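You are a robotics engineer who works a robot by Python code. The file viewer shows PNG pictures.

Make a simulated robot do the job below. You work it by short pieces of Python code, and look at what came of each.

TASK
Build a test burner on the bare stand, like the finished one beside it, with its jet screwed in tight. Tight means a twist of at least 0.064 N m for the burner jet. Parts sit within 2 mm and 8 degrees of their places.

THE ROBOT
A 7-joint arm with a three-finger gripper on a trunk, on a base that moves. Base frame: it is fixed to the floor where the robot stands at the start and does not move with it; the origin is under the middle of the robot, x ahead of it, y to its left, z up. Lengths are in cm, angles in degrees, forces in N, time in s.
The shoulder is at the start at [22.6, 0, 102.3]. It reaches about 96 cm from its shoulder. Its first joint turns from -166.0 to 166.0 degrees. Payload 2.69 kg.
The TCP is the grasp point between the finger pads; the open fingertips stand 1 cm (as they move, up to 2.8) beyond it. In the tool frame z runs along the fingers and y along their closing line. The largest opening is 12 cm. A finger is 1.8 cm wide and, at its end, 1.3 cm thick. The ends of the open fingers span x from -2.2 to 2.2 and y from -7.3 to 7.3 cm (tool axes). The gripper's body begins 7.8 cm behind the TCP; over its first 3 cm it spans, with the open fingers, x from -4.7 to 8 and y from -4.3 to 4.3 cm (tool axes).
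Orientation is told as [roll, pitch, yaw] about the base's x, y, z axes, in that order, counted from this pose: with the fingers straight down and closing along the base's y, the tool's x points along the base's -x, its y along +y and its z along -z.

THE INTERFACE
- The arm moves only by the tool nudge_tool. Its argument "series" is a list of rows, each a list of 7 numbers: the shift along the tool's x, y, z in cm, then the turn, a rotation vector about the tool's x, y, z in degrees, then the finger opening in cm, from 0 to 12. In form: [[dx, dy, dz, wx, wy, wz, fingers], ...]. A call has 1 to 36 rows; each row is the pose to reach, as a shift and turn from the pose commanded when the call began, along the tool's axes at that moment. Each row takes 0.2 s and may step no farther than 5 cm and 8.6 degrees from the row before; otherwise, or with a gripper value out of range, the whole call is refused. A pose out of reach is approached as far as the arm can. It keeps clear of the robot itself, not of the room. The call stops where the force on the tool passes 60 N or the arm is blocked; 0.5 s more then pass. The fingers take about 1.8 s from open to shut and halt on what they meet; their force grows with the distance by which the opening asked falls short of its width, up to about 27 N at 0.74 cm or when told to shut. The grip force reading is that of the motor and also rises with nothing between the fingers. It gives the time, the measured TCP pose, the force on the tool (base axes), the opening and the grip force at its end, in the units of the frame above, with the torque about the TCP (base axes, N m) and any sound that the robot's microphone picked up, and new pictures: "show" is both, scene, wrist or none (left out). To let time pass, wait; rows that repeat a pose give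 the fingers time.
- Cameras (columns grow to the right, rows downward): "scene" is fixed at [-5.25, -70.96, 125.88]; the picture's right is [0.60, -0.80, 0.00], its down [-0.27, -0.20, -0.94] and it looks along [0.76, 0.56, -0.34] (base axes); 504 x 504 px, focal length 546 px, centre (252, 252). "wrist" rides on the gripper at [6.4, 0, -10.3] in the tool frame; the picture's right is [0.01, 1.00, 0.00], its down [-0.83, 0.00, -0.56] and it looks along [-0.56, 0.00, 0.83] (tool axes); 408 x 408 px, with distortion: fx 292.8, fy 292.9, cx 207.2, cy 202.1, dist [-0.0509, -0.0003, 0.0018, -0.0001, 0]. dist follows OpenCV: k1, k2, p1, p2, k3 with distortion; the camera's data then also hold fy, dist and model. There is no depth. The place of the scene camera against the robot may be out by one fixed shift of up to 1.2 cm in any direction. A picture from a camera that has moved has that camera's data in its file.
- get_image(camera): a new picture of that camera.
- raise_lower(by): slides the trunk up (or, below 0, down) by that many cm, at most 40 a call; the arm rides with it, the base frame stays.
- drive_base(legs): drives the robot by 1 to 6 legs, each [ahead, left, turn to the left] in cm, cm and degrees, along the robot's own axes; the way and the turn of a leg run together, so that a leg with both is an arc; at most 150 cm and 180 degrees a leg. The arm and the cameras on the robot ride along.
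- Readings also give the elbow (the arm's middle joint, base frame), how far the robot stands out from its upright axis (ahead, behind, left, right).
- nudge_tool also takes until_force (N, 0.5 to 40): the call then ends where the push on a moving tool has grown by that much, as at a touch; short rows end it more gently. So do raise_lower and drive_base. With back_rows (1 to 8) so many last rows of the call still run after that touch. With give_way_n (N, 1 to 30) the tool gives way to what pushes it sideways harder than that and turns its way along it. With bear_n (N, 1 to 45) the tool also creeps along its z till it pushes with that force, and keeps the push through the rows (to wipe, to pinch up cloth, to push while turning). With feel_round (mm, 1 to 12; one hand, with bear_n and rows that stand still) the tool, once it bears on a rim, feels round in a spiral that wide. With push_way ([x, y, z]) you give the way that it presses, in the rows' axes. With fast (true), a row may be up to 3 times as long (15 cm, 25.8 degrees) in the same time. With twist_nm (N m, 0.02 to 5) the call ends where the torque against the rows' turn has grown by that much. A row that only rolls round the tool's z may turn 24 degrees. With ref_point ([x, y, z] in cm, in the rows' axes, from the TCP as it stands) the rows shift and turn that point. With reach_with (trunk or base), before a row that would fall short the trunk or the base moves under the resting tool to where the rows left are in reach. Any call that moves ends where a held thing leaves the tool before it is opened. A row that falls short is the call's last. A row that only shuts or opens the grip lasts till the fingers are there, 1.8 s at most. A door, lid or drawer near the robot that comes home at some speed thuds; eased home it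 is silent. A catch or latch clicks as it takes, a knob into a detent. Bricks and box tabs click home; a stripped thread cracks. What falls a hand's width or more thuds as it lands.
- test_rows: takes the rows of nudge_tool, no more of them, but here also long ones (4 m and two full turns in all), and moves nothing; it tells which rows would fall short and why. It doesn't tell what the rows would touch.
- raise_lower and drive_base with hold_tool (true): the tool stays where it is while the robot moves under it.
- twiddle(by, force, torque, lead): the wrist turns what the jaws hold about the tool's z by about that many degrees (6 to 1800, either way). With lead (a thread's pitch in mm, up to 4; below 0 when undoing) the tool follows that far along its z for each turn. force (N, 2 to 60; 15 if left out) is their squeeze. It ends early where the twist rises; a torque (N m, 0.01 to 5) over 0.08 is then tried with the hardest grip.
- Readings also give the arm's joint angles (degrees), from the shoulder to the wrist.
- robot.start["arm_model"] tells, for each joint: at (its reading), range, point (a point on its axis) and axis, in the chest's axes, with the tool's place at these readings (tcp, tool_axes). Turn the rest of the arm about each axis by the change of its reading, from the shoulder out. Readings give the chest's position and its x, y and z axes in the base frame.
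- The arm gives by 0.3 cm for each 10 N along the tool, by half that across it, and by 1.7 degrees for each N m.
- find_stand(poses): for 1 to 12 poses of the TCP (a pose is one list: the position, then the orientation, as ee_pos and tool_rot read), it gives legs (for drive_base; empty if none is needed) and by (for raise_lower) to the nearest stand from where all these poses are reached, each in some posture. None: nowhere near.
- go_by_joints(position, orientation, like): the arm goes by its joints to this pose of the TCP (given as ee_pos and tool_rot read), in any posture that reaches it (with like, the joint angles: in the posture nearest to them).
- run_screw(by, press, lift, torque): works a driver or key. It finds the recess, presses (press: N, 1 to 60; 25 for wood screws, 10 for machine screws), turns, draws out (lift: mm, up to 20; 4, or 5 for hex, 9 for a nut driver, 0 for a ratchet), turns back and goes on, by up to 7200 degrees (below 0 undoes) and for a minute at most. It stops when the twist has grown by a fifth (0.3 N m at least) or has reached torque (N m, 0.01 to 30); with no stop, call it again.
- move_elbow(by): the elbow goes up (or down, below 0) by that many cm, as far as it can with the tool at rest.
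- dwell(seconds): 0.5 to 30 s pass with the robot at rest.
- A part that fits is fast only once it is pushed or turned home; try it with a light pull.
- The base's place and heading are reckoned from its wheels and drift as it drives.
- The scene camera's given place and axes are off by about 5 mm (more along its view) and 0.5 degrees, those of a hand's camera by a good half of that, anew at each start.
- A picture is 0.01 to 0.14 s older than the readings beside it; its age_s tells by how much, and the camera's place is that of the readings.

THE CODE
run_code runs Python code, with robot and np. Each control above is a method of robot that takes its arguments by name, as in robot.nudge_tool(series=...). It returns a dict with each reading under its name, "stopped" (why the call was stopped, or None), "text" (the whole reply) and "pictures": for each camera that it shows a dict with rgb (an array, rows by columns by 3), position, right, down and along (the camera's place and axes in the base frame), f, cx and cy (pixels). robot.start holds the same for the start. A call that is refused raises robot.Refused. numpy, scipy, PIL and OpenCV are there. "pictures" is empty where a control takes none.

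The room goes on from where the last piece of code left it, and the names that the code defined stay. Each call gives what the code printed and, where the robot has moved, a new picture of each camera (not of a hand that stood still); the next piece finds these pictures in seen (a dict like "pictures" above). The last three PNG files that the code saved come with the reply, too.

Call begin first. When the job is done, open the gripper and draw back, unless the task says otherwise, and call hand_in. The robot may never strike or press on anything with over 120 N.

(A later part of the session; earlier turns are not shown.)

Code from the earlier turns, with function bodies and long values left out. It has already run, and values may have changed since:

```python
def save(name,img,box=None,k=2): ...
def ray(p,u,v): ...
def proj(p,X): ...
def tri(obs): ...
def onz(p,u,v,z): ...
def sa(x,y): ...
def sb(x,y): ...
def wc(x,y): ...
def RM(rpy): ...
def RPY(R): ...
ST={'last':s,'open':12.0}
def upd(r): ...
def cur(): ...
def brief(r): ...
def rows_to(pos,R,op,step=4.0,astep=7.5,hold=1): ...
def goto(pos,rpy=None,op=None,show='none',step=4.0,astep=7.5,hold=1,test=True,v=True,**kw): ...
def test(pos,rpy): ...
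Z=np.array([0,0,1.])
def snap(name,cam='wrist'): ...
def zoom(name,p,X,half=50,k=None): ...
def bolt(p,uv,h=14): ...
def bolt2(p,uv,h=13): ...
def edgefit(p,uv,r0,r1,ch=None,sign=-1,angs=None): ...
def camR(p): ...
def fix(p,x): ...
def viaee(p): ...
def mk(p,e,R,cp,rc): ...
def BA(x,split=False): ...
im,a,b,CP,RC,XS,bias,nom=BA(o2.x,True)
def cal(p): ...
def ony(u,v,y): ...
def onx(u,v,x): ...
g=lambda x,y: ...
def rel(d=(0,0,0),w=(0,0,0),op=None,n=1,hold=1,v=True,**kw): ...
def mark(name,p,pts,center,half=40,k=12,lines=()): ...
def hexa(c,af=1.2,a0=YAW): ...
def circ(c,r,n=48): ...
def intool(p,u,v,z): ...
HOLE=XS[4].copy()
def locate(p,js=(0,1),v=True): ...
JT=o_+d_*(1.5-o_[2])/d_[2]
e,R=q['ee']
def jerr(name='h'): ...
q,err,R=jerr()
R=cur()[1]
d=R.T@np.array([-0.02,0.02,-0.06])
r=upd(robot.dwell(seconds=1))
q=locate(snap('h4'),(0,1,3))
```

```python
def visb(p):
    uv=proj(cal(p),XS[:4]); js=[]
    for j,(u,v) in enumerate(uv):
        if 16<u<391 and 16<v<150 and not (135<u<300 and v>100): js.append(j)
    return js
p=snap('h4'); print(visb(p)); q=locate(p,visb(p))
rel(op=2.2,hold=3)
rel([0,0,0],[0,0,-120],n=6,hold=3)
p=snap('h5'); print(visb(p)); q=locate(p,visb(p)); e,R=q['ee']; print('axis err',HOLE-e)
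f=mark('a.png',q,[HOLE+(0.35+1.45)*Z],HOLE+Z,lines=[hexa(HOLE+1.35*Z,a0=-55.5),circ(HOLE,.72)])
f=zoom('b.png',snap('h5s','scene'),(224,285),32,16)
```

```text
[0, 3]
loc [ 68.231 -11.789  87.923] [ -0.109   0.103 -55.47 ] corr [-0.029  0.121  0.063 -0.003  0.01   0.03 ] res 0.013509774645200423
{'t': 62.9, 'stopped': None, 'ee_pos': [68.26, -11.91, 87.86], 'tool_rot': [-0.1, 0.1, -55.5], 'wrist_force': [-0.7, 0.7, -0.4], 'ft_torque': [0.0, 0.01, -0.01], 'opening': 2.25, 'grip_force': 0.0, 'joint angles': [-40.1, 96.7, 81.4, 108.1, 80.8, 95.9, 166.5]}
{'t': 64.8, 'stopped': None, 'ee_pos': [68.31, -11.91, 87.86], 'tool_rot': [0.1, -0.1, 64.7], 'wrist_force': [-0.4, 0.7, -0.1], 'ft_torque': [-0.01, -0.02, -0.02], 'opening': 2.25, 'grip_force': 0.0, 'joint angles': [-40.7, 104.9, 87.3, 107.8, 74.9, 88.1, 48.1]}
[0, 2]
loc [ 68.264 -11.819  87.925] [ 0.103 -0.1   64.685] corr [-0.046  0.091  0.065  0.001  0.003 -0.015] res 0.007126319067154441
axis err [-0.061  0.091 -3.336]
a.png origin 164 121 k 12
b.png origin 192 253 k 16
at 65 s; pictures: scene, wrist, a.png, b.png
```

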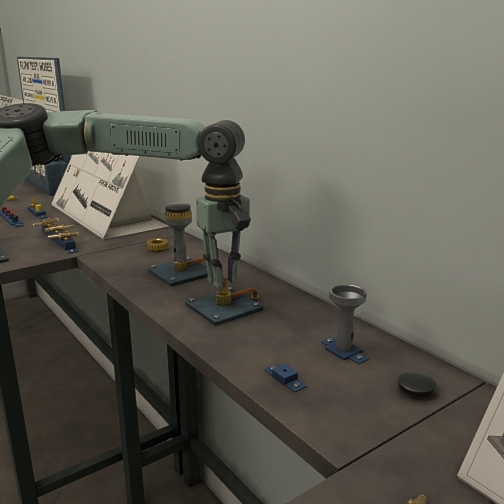

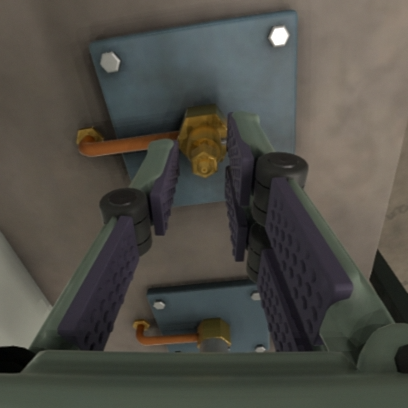

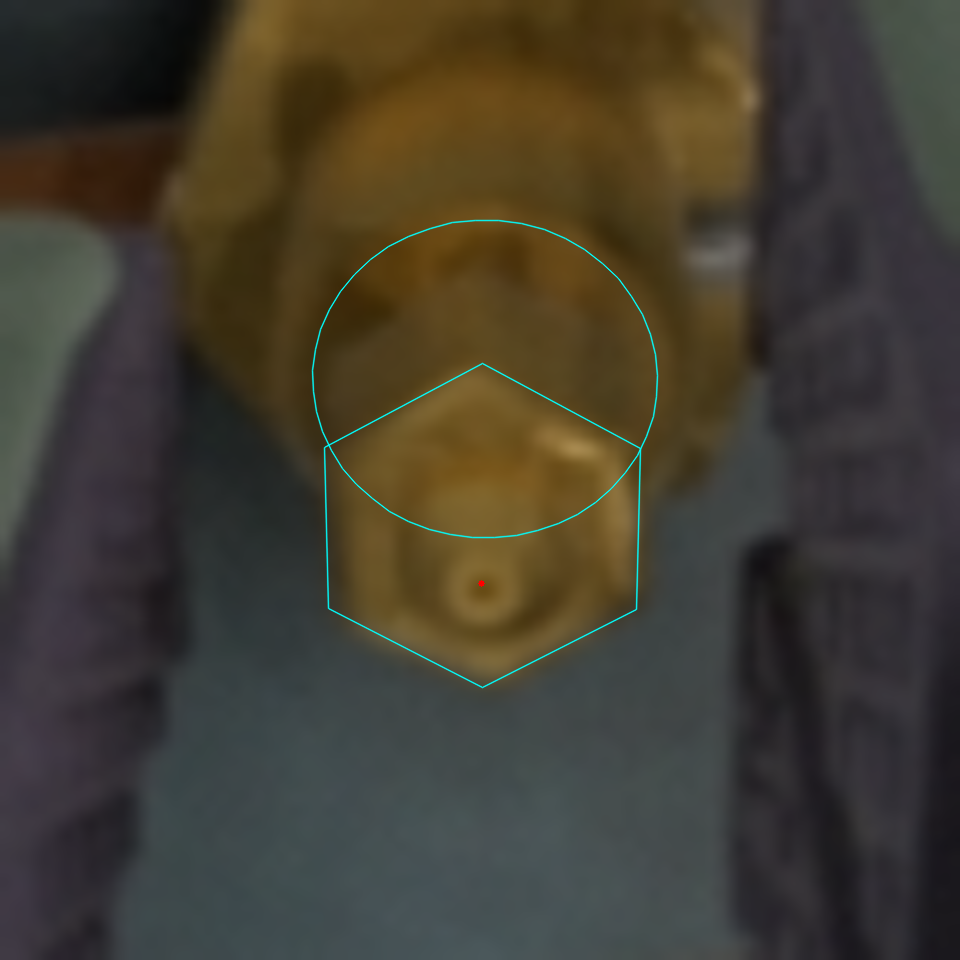

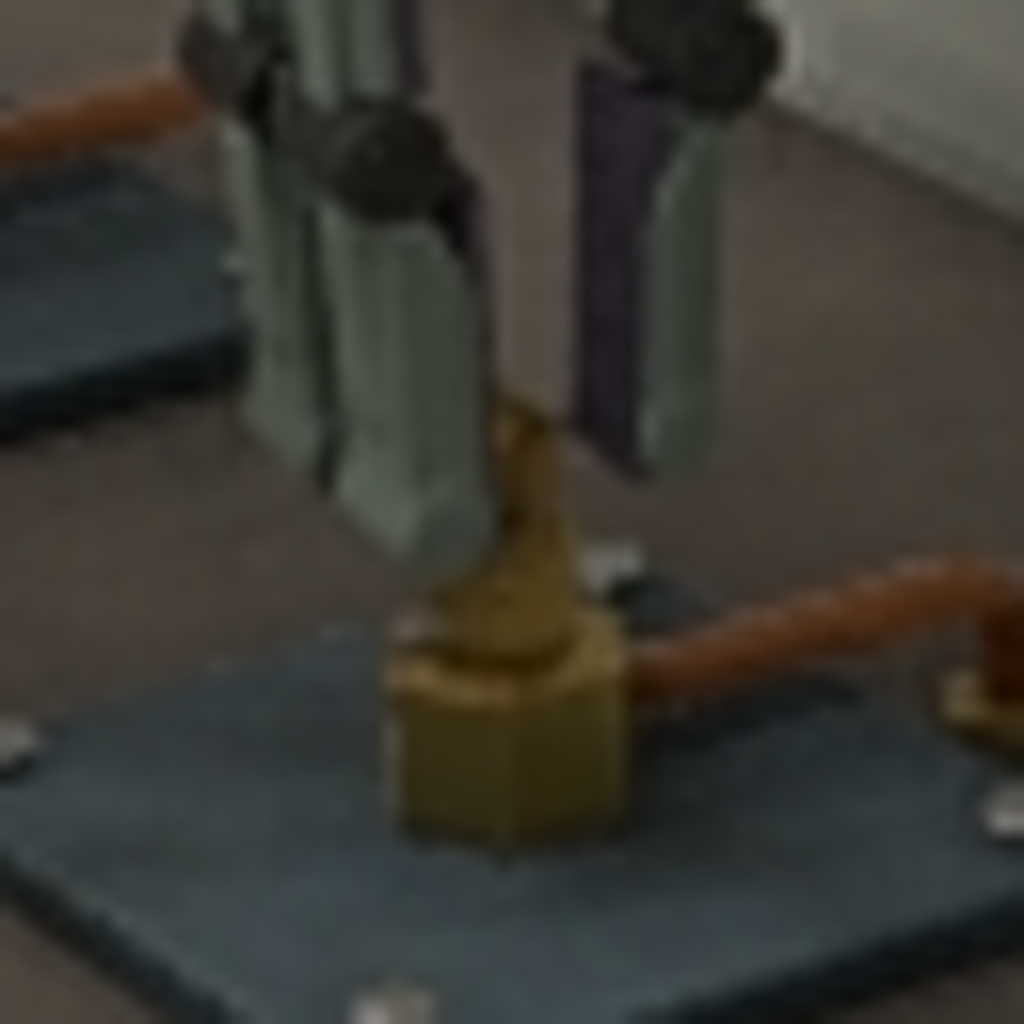

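```python
rel(R.T@np.array([-0.05,0.075,-0.03]),hold=3)
p=snap('h5'); q=locate(p,visb(p)); e,R=q['ee']; print('axis err',HOLE-e)
r=upd(robot.twiddle(by=720,force=15,torque=0.05,lead=0.75)); print(r['text'])
ST['open']=r['opening']
p=snap('h6'); print(visb(p)); q=locate(p,visb(p)); e,R=q['ee']; print('axis err',HOLE-e)
f=mark('a.png',q,[HOLE+(h+1.46)*Z for h in (0,.1,.2,.3)],HOLE+Z,lines=[circ(HOLE,.72)])
f=zoom('b.png',snap('h6s','scene'),(224,285),32,16)
```

```text
{'t': 65.7, 'stopped': None, 'ee_pos': [68.25, -11.84, 87.86], 'tool_rot': [0.2, -0.1, 64.6], 'wrist_force': [-0.8, 0.5, -0.7], 'ft_torque': [0.01, 0.0, 0.0], 'opening': 2.25, 'grip_force': 0.0, 'joint angles': [-40.9, 104.9, 87.3, 108.0, 74.9, 88.2, 48.2]}
loc [ 68.215 -11.745  87.923] [ 0.204 -0.1   64.57 ] corr [-0.035  0.095  0.063  0.002  0.004 -0.03 ] res 0.014184090112337344
axis err [-0.012  0.017 -3.334]
t: 108.8
ee_pos: [68.3, -11.86, 87.61]
tool_rot: [-0.1, 0.0, 64.2]
wrist_force: [0.6, 0.6, -0.2]
mean force: [-0.11, -0.27, -0.19]
ft_torque: [-0.01, 0.0, 0.0]
opening: 1.77
grip_force: 0.1
joint angles: [-41.0, 104.5, 87.5, 108.2, 75.4, 87.8, 48.6]
elbow: [50.97, 20.34, 111.72]
trunk travel left (down, up): [-60.1, 1.2]
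robot x, y, heading: [-0.07, 0.45, -0.1]
stands out: [73.2, 30.6, 30.6, 30.6]
chest position: [12.61, -0.06, 102.33]
chest axes: [[1.0, 0.0, 0.0], [0.0, 1.0, 0.0], [0.0, 0.0, 1.0]]
fingers rolled: 720.0
strokes: 6
[0, 2]
loc [ 68.258 -11.773  87.593] [-0.088  0.    64.092] corr [-0.042  0.087 -0.017  0.005  0.011 -0.108] res 0.05069345551493143
axis err [-0.056  0.045 -3.004]
a.png origin 163 124 k 12
b.png origin 192 253 k 16
at 109 s; pictures: scene, wrist, a.png, b.png
```

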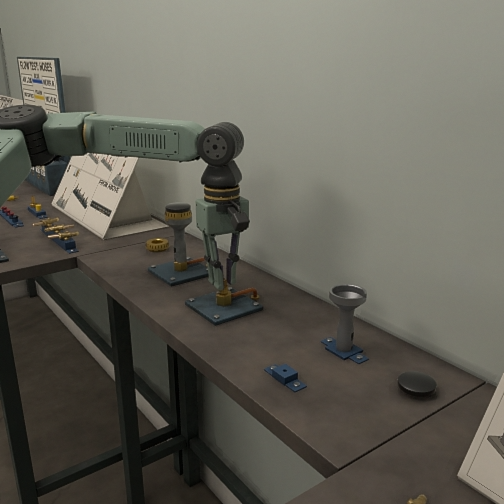

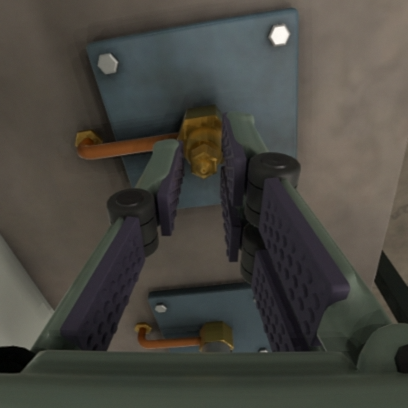

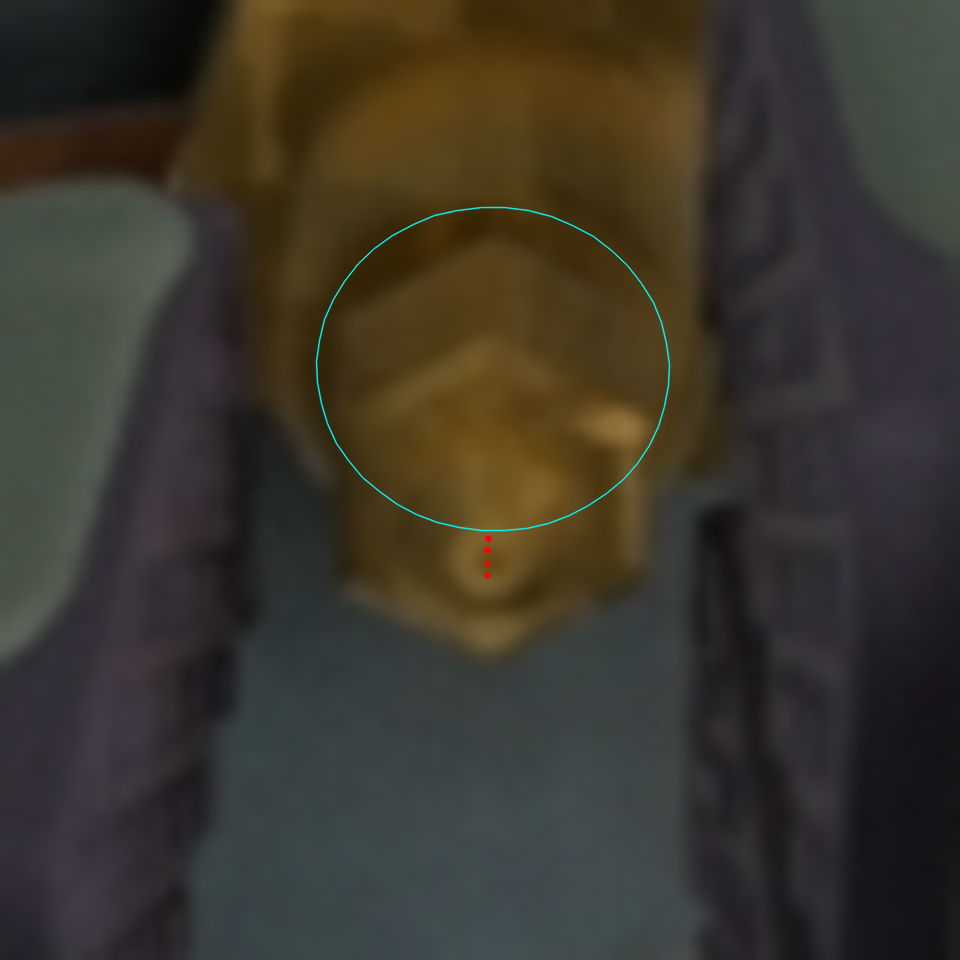

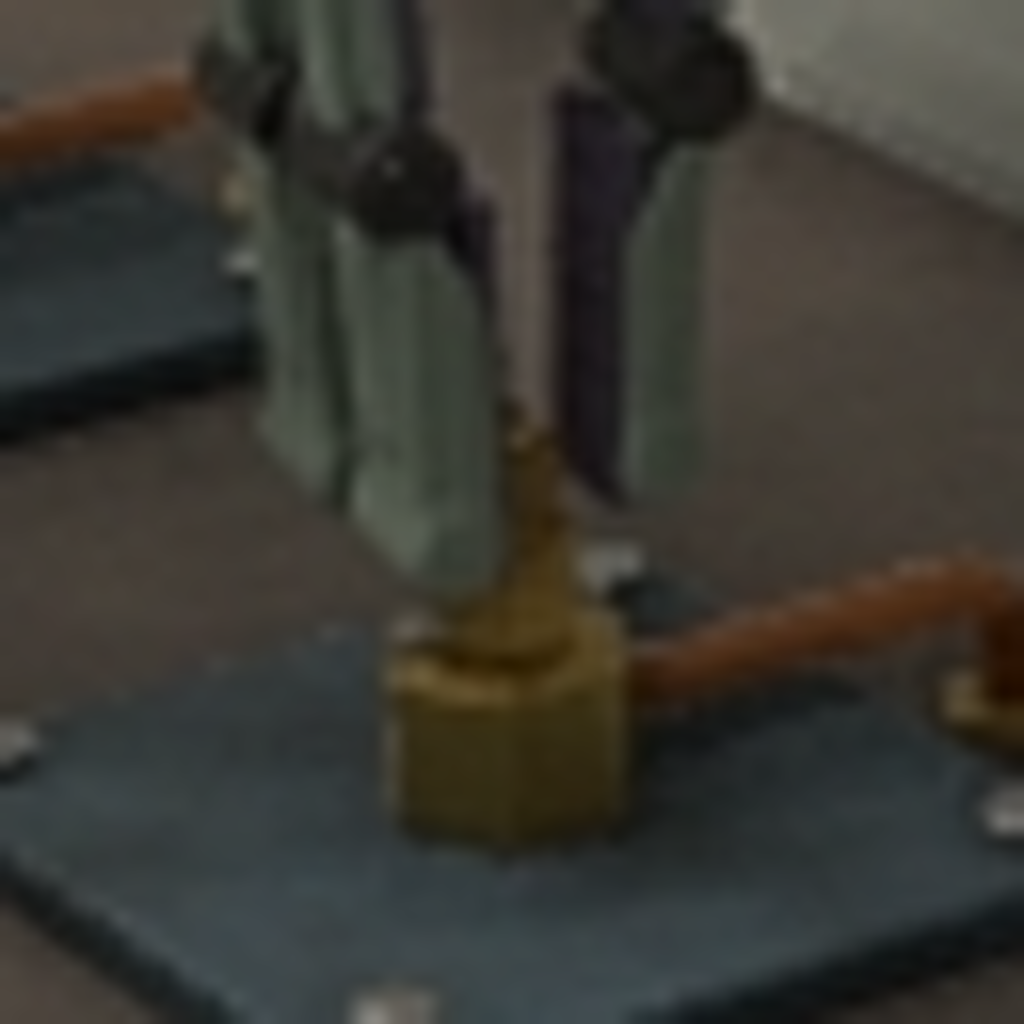

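```python
rel(R.T@np.array([-0.04,0.03,0.22]),hold=3,op=2.2)
p=snap('h5'); q=locate(p,visb(p)); e,R=q['ee']; print('axis err',HOLE-e)
r=upd(robot.twiddle(by=720,force=15,torque=0.05,lead=0.75)); print(r['text'])
ST['open']=r['opening']
p=snap('h7'); print(visb(p)); q=locate(p,visb(p)); e,R=q['ee']; print('axis err',HOLE-e)
f=mark('a.png',q,[HOLE+(h+1.46)*Z for h in (0,.1,.2,.3)],HOLE+Z,lines=[circ(HOLE,.72)])
f=zoom('b.png',snap('h7s','scene'),(224,285),32,16)
```

```text
{'t': 109.7, 'stopped': None, 'ee_pos': [68.21, -11.62, 87.68], 'tool_rot': [-0.1, 0.0, 64.2], 'wrist_force': [-0.3, 0.6, 0.0], 'ft_torque': [0.03, 0.0, 0.01], 'opening': 2.17, 'grip_force': 0.2, 'joint angles': [-41.1, 104.7, 87.2, 108.3, 75.2, 87.9, 48.7]}
loc [ 68.198 -11.689  87.794] [-0.092  0.004 64.098] corr [-0.012 -0.069  0.114  0.     0.009 -0.102] res 0.04840268173521878
axis err [ 0.005 -0.039 -3.205]
t: 157.8
ee_pos: [68.27, -11.63, 87.45]
tool_rot: [0.2, -0.1, 121.9]
wrist_force: [-0.6, 0.1, -0.5]
mean force: [0.08, -0.03, 0.03]
ft_torque: [0.01, 0.01, -0.02]
opening: 1.77
grip_force: 0.0
joint angles: [-41.0, 109.6, 91.4, 108.1, 71.5, 82.8, -7.7]
elbow: [50.74, 19.66, 114.35]
trunk travel left (down, up): [-60.1, 1.2]
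robot x, y, heading: [-0.07, 0.45, -0.1]
stands out: [74.0, 30.6, 30.6, 30.6]
chest position: [12.61, -0.06, 102.33]
chest axes: [[1.0, 0.0, 0.0], [0.0, 1.0, 0.0], [0.0, 0.0, 1.0]]
fingers rolled: 661.0
strokes: 7
stopped: the twist at the wrist rose to the torque asked for
[0, 3]
loc [ 68.277 -11.692  87.42 ] [  0.166  -0.096 121.993] corr [ 0.007 -0.062 -0.03   0.015 -0.031  0.093] res 0.04150212852380264
axis err [-0.074 -0.036 -2.831]
a.png origin 163 125 k 12
b.png origin 192 253 k 16
at 158 s; pictures: scene, wrist, a.png, b.png
```

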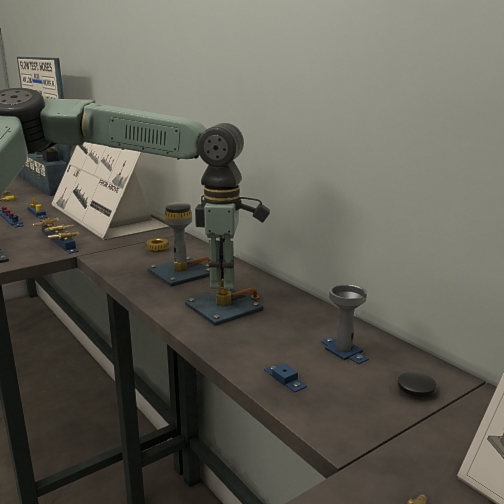

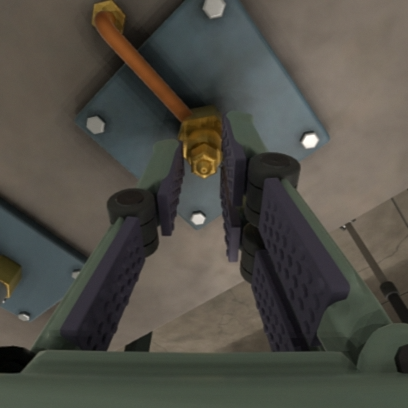

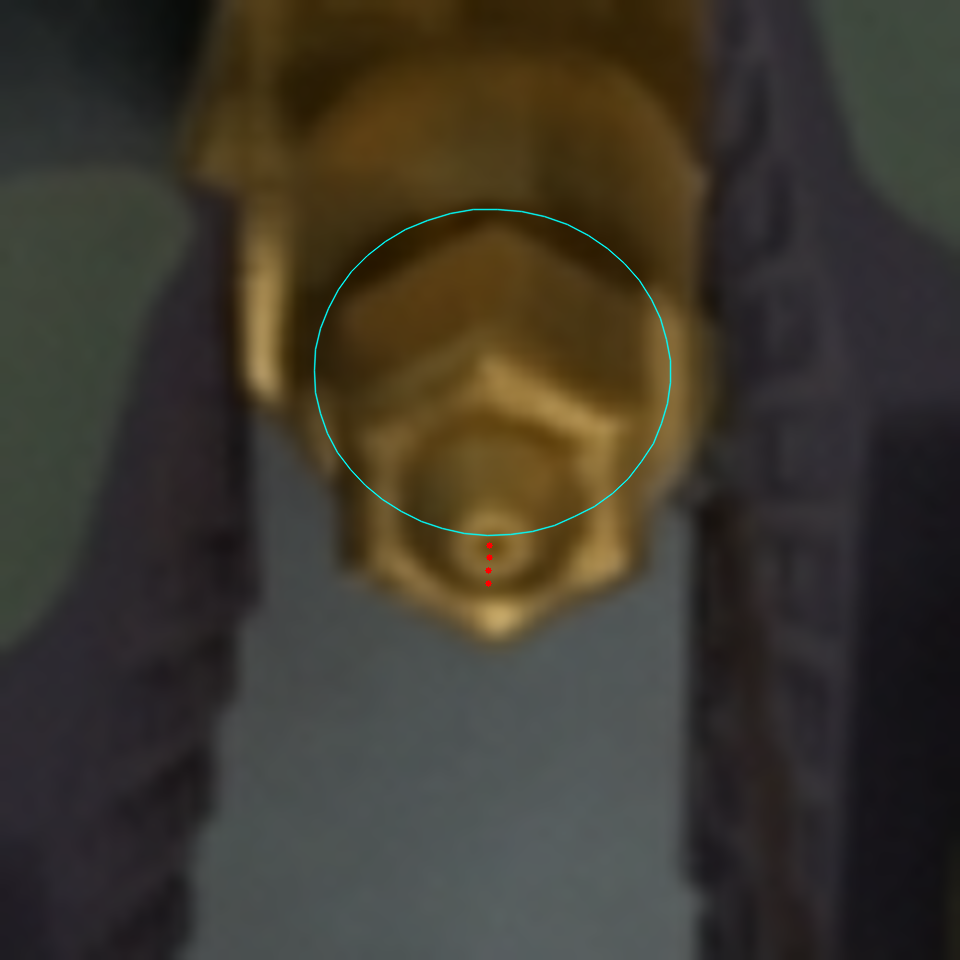

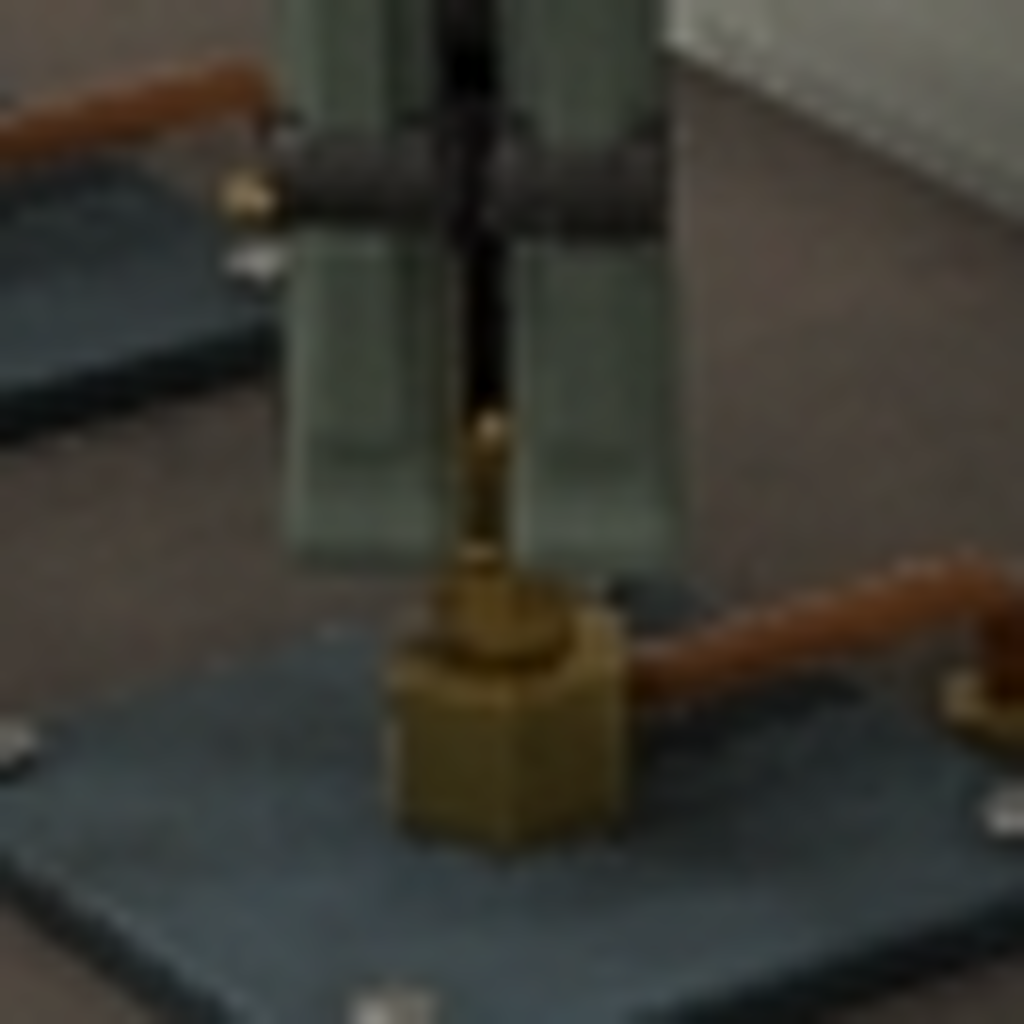

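```python
def ft(n=12):
    F=[];M=[];txt=set()
    for i in range(n):
        r=upd(robot.dwell(seconds=0.5));F.append(r.get('mean force',r['wrist_force']));M.append(r['ft_torque'])
        for l in r['text'].split('\n'):
            if 'sound' in l or 'heard' in l: txt.add(l)
    if txt: print(txt)
    return np.mean(F,0),np.mean(M,0),np.std(M,0)[2]/np.sqrt(n)
rel(R.T@np.array([-0.05,-0.025,0.18]),hold=3,op=2.2)
p=snap('h5'); q=locate(p,visb(p)); e,R=q['ee']; print('axis err',HOLE-e)
print('open',*ft(20))
rel(op=0.3,hold=4)
print('shut',*ft(20))
for i in range(8):
    r=rel(w=[0,0,1.5],hold=2,v=False)
    F,M,se=ft(14); print(i,r['tool_rot'],r['opening'],r['grip_force'],F,M,round(se,4))
    if M[2]>0.085: break
```

```text
{'t': 158.7, 'stopped': None, 'ee_pos': [68.37, -11.62, 87.6], 'tool_rot': [0.2, -0.1, 122.0], 'wrist_force': [0.4, -0.2, -1.2], 'ft_torque': [-0.03, 0.01, 0.0], 'opening': 2.15, 'grip_force': 0.0, 'joint angles': [-41.0, 109.7, 91.2, 108.0, 71.3, 83.0, -7.6]}
loc [ 68.284 -11.683  87.621] [  0.19   -0.099 122.034] corr [-0.086 -0.063  0.021  0.004 -0.009  0.034] res 0.014975383794620711
axis err [-0.082 -0.045 -3.032]
open [-0.027  0.013  0.029] [0.009 0.008 0.004] 0.005257138004656146
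{'t': 170.5, 'stopped': None, 'ee_pos': [68.35, -11.64, 87.57], 'tool_rot': [0.1, -0.1, 121.9], 'wrist_force': [1.9, 0.5, -0.1], 'ft_torque': [0.04, -0.05, 0.0], 'opening': 1.06, 'grip_force': 18.4, 'joint angles': [-41.0, 109.7, 91.2, 108.1, 71.4, 82.9, -7.7]}
shut [2.359 1.572 0.046] [ 0.004 -0.018  0.008] 0.006398241946034863
0 [0.0, -0.1, 120.9] 1.06 18.0 [ 0.202 -0.096 -0.044] [ 0.008 -0.011  0.038] 0.006
1 [0.2, -0.2, 119.4] 1.06 18.0 [-0.005 -0.089 -0.058] [-0.    -0.005  0.044] 0.0043
2 [0.0, -0.1, 118.1] 1.06 18.0 [2.718 1.581 0.09 ] [ 0.034 -0.049  0.038] 0.0037
3 [0.3, -0.1, 116.4] 1.06 17.6 [-0.049 -0.294  0.051] [-0.001  0.012  0.054] 0.0066
4 [0.2, -0.1, 115.0] 1.06 17.7 [2.381 1.349 0.062] [ 0.028 -0.034  0.061] 0.0038
5 [-0.1, -0.1, 113.5] 1.06 18.1 [ 4.014 -0.339 -0.013] [ 0.003 -0.067  0.081] 0.0032
6 [0.1, 0.2, 112.1] 1.06 17.9 [ 2.094 -1.669  0.009] [-0.024 -0.028  0.076] 0.0047
7 [-0.1, -0.3, 110.5] 1.06 17.6 [-0.191  0.299  0.056] [ 0.013 -0.002  0.054] 0.0062
at 243 s; pictures: scene, wrist
```

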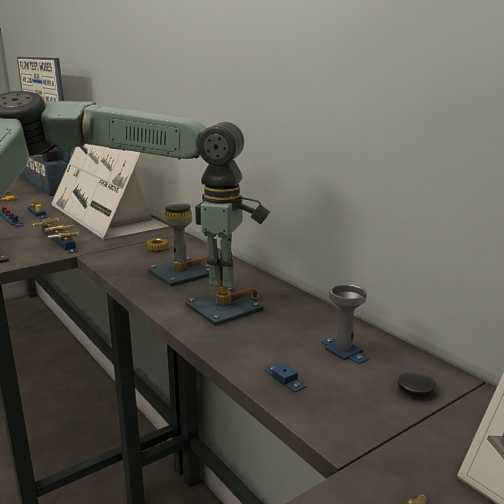

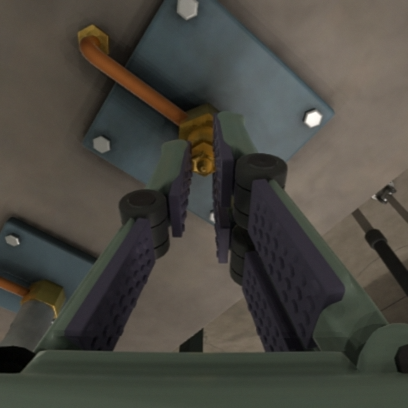

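```python
p=snap('h8'); q=locate(p,[j for j in visb(p)] or [0]) if visb(p) else cal(p); e,R=q['ee']; print('axis err',HOLE-e)
f=mark('a.png',q,[HOLE+1.46*Z],HOLE+Z,lines=[hexa(HOLE+Z,a0=RPY(R)[2])])
rel(op=0,hold=4)
print('shut',*ft(14))
p=snap('h9'); q=locate(p,[j for j in visb(p)] or [0]) if visb(p) else cal(p); e,R=q['ee']; print('axis err',HOLE-e)
f=mark('b.png',q,[HOLE+1.46*Z],HOLE+Z,lines=[hexa(HOLE+Z,a0=RPY(R)[2])])
```

```text
loc [ 68.269 -11.723  87.586] [ -0.085  -0.198 110.265] corr [-0.101 -0.063  0.016 -0.007  0.014 -0.035] res 0.01567515694907229
axis err [-0.067 -0.005 -2.997]
a.png origin 163 124 k 12
{'t': 244.3, 'stopped': None, 'ee_pos': [68.37, -11.66, 87.57], 'tool_rot': [-0.1, -0.2, 110.3], 'wrist_force': [0.0, 0.6, 1.1], 'ft_torque': [0.01, 0.01, 0.08], 'opening': 1.06, 'grip_force': 18.5, 'joint angles': [-40.9, 108.6, 90.4, 108.0, 72.4, 84.1, 3.6]}
shut [-0.144  0.361  0.009] [0.017 0.004 0.044] 0.004357393769958404
loc [ 68.27  -11.723  87.585] [ -0.084  -0.198 110.263] corr [-0.1   -0.063  0.015 -0.008  0.015 -0.037] res 0.016749531517064042
axis err [-0.067 -0.005 -2.995]
b.png origin 163 124 k 12
at 251 s; pictures: scene, wrist, a.png, b.png
```

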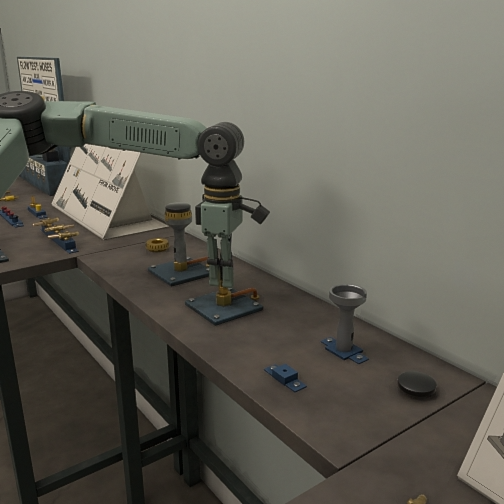

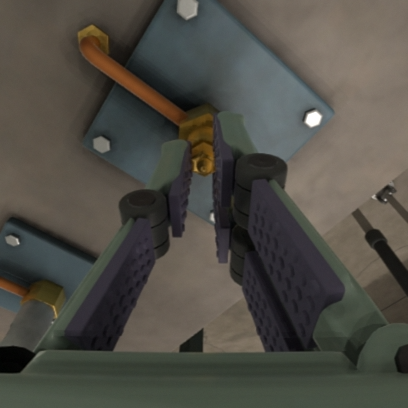

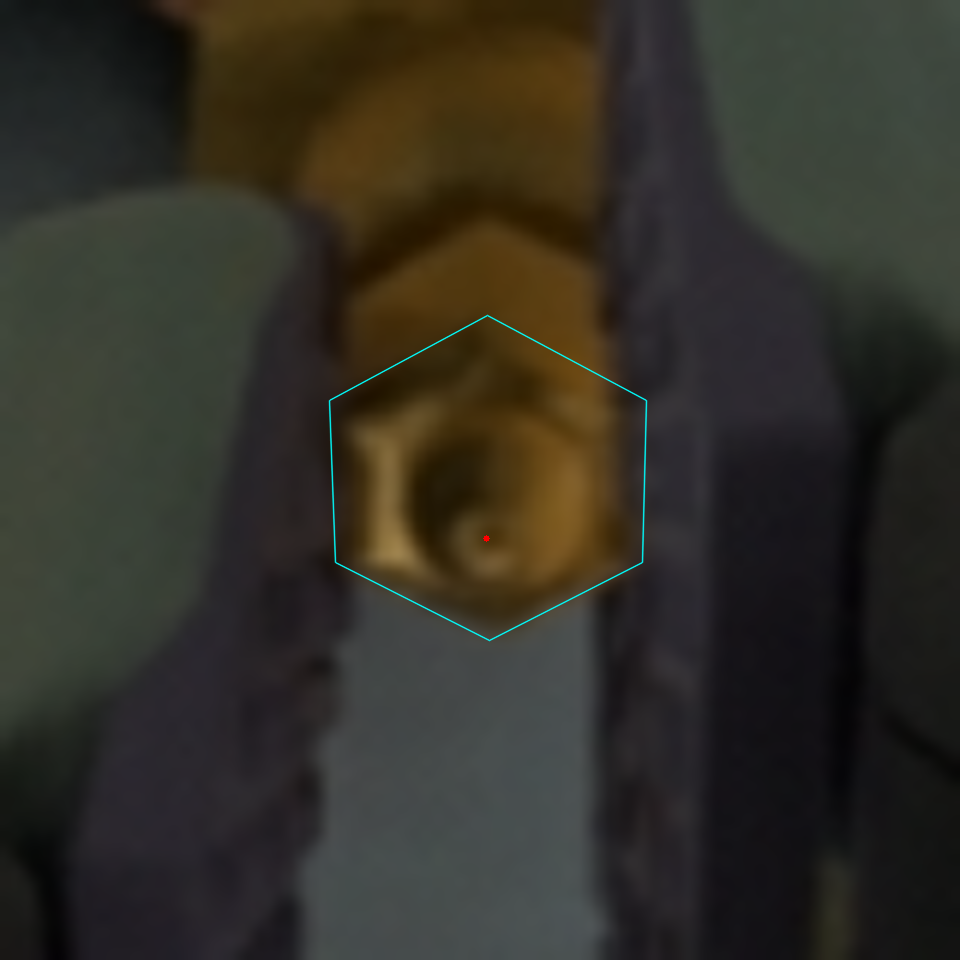

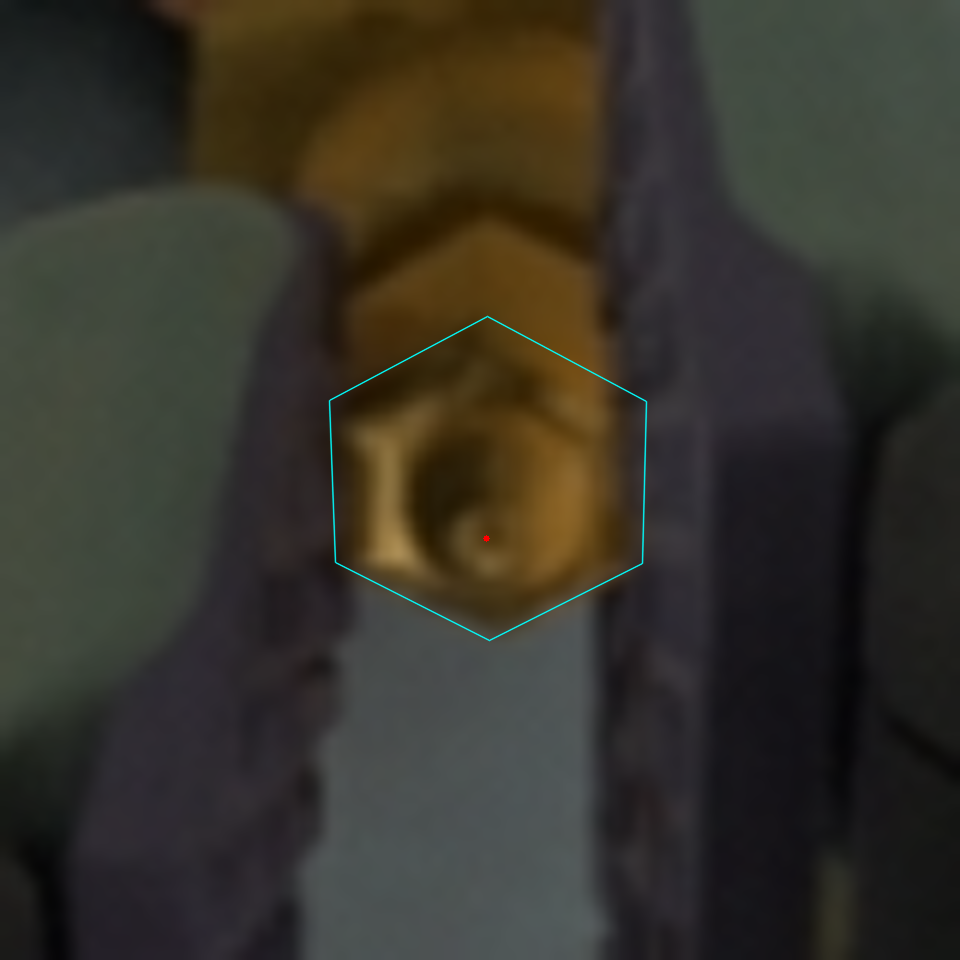

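```python
hist=[]
for i in range(10):
    r=rel(w=[0,0,2],hold=2,v=False)
    F,M,se=ft(12); print(i,r['tool_rot'],r['opening'],r['grip_force'],F,M,round(se,4)); hist.append(M[2])
    if M[2]>0.105 or (len(hist)>1 and min(hist[-2:])>0.09): break
p=snap('h10'); q=locate(p,visb(p)) if visb(p) else cal(p); e,R=q['ee']; print('axis err',HOLE-e)
f=mark('b.png',q,[HOLE+1.46*Z],HOLE+Z,lines=[hexa(HOLE+Z,a0=RPY(R)[2])])
```

```text
0 [0.3, 0.0, 108.4] 1.06 18.2 [0.484 0.145 0.051] [0.022 0.007 0.08 ] 0.0063
1 [0.2, -0.1, 106.3] 1.06 18.1 [-0.163 -0.269 -0.019] [-0.007 -0.026  0.078] 0.0113
2 [0.1, 0.0, 104.4] 1.06 18.1 [-0.246 -0.131 -0.011] [-0.009 -0.032  0.069] 0.0072
3 [-0.1, 0.0, 102.6] 1.06 18.1 [2.557 1.155 0.227] [ 0.012 -0.021  0.089] 0.0072
4 [0.1, 0.1, 100.4] 1.06 18.4 [ 4.502 -0.377 -0.049] [ 0.008 -0.109  0.099] 0.0079
5 [-0.1, 0.3, 98.7] 1.06 19.3 [ 4.59  -0.502  0.103] [-0.014 -0.113  0.133] 0.0079
loc [ 68.291 -11.738  87.6  ] [-0.097  0.297 98.636] corr [-0.009  0.052 -0.03   0.002  0.004 -0.064] res 0.028116651704166884
axis err [-0.089  0.01  -3.01 ]
b.png origin 164 124 k 12
at 292 s; pictures: scene, wrist, b.png
```

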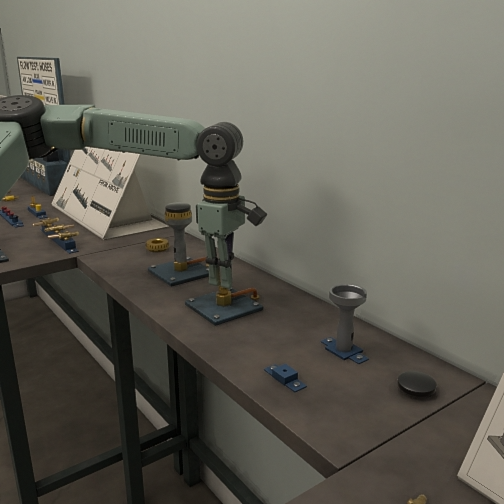

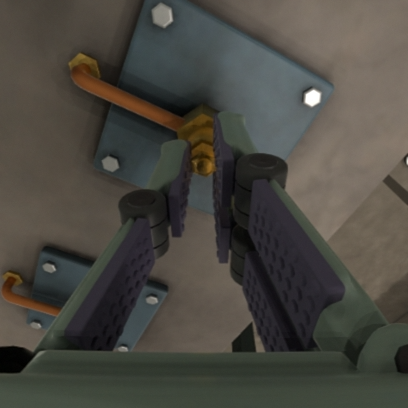

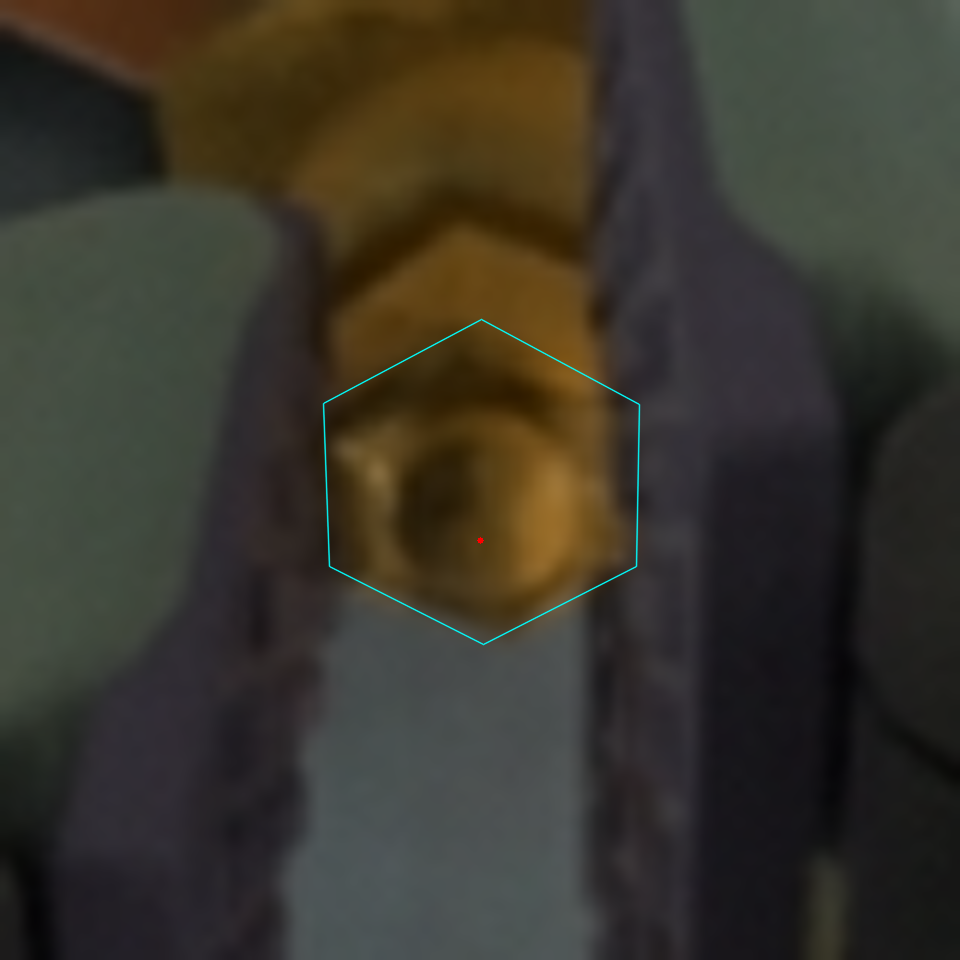

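```python
R=cur()[1]
for i in range(3):
    F,M,se=ft(4)
    if np.hypot(*F[:2])<1.2: break
    rel(R.T@(F*[1,1,0]*0.012),hold=3,v=False)
F,M,se=ft(24);print(ST['last']['tool_rot'],F,M,se)
p=snap('h11'); q=locate(p,visb(p)) if visb(p) else cal(p); e,R=q['ee']; print('axis err',HOLE-e)
f=mark('b.png',q,[HOLE+1.46*Z],HOLE+Z,lines=[hexa(HOLE+0.03*Z,a0=RPY(R)[2])])
```

```text
[0.0, 0.2, 98.5] [ 0.136 -0.207 -0.016] [-0.013 -0.039  0.055] 0.004408765206738521
loc [ 68.294 -11.745  87.611] [-0.001  0.199 98.512] corr [-0.016  0.045 -0.019  0.001 -0.001  0.012] res 0.005525957445129848
axis err [-0.091  0.017 -3.022]
b.png origin 164 124 k 12
at 312 s; pictures: scene, wrist, b.png
```

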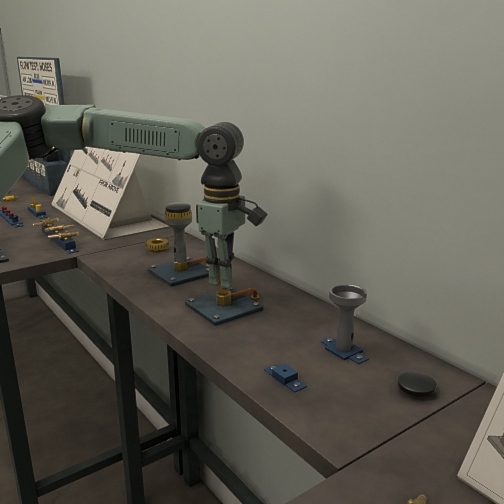

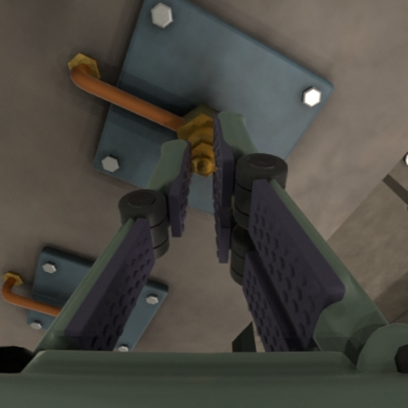

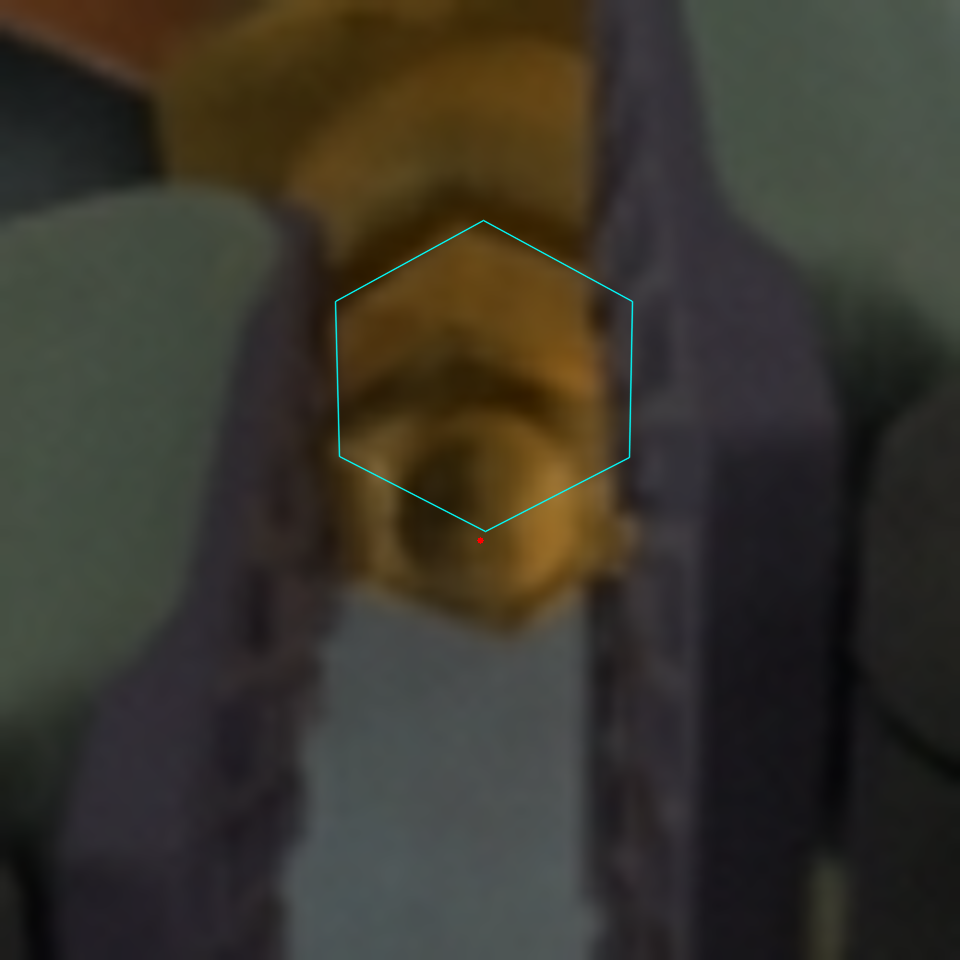

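```python
rel(op=2.2,hold=3,v=False)
rel(R.T@np.array([-0.05,0.0,0.0]),[0,0,-7],hold=3)
p=snap('h12'); q=locate(p,visb(p)); e,R=q['ee']; print('axis err',HOLE-e)
A12=RPY(R)[2]
f=mark('a.png',q,[HOLE+1.46*Z],HOLE+Z,lines=[hexa(HOLE+0.95*Z,a0=A12)])
rel(op=0,hold=4)
print('shut',*ft(10))
hist=[]
for i in range(7):
    r=rel(w=[0,0,1.5],hold=2,v=False)
    F,M,se=ft(12); print(i,r['tool_rot'],r['opening'],r['grip_force'],F,M,round(se,4)); hist.append(M[2])
    if M[2]>0.11 or (M[2]>0.09 and np.hypot(*F[:2])<1.5): break
rel(op=2.2,hold=3,v=False)
p=snap('h13'); q=locate(p,visb(p)); e,R=q['ee']; print('axis err',HOLE-e)
f=mark('b.png',q,[HOLE+1.46*Z],HOLE+Z,lines=[hexa(HOLE+0.95*Z,a0=A12)])
```

```text
{'t': 314.4, 'stopped': None, 'ee_pos': [68.04, -11.75, 87.56], 'tool_rot': [0.1, 0.2, 105.4], 'wrist_force': [0.3, -0.1, -0.1], 'ft_torque': [0.02, 0.01, -0.01], 'opening': 2.22, 'grip_force': 0.1, 'joint angles': [-41.3, 108.0, 89.9, 108.4, 72.7, 84.3, 8.3]}
loc [ 68.142 -11.71   87.524] [  0.098   0.2   105.4  ] corr [ 0.102  0.04  -0.036  0.001 -0.002  0.   ] res 0.0015539338545522696
axis err [ 0.06  -0.018 -2.935]
a.png origin 160 124 k 12
{'t': 316.2, 'stopped': None, 'ee_pos': [68.26, -11.67, 87.52], 'tool_rot': [0.0, 0.2, 105.5], 'wrist_force': [2.5, 0.2, 0.0], 'ft_torque': [-0.07, -0.01, 0.04], 'opening': 1.04, 'grip_force': 26.9, 'joint angles': [-41.3, 108.0, 89.9, 108.4, 72.9, 84.2, 8.2]}
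shut [3.109 0.18  0.095] [ 0.011 -0.025  0.064] 0.008740709353364864
0 [-0.1, -0.1, 104.1] 1.04 27.2 [2.63  0.965 0.077] [ 0.037 -0.016  0.105] 0.0065
1 [0.2, 0.2, 102.8] 1.04 26.7 [ 2.877 -1.765 -0.075] [-0.013 -0.008  0.142] 0.0114
loc [ 68.214 -11.627  87.508] [  0.301   0.2   102.   ] corr [-0.026 -0.017  0.008 -0.     0.001  0.   ] res 0.0004096563512234752
axis err [-0.012 -0.101 -2.918]
b.png origin 162 122 k 12
at 336 s; pictures: scene, wrist, a.png, b.png
```

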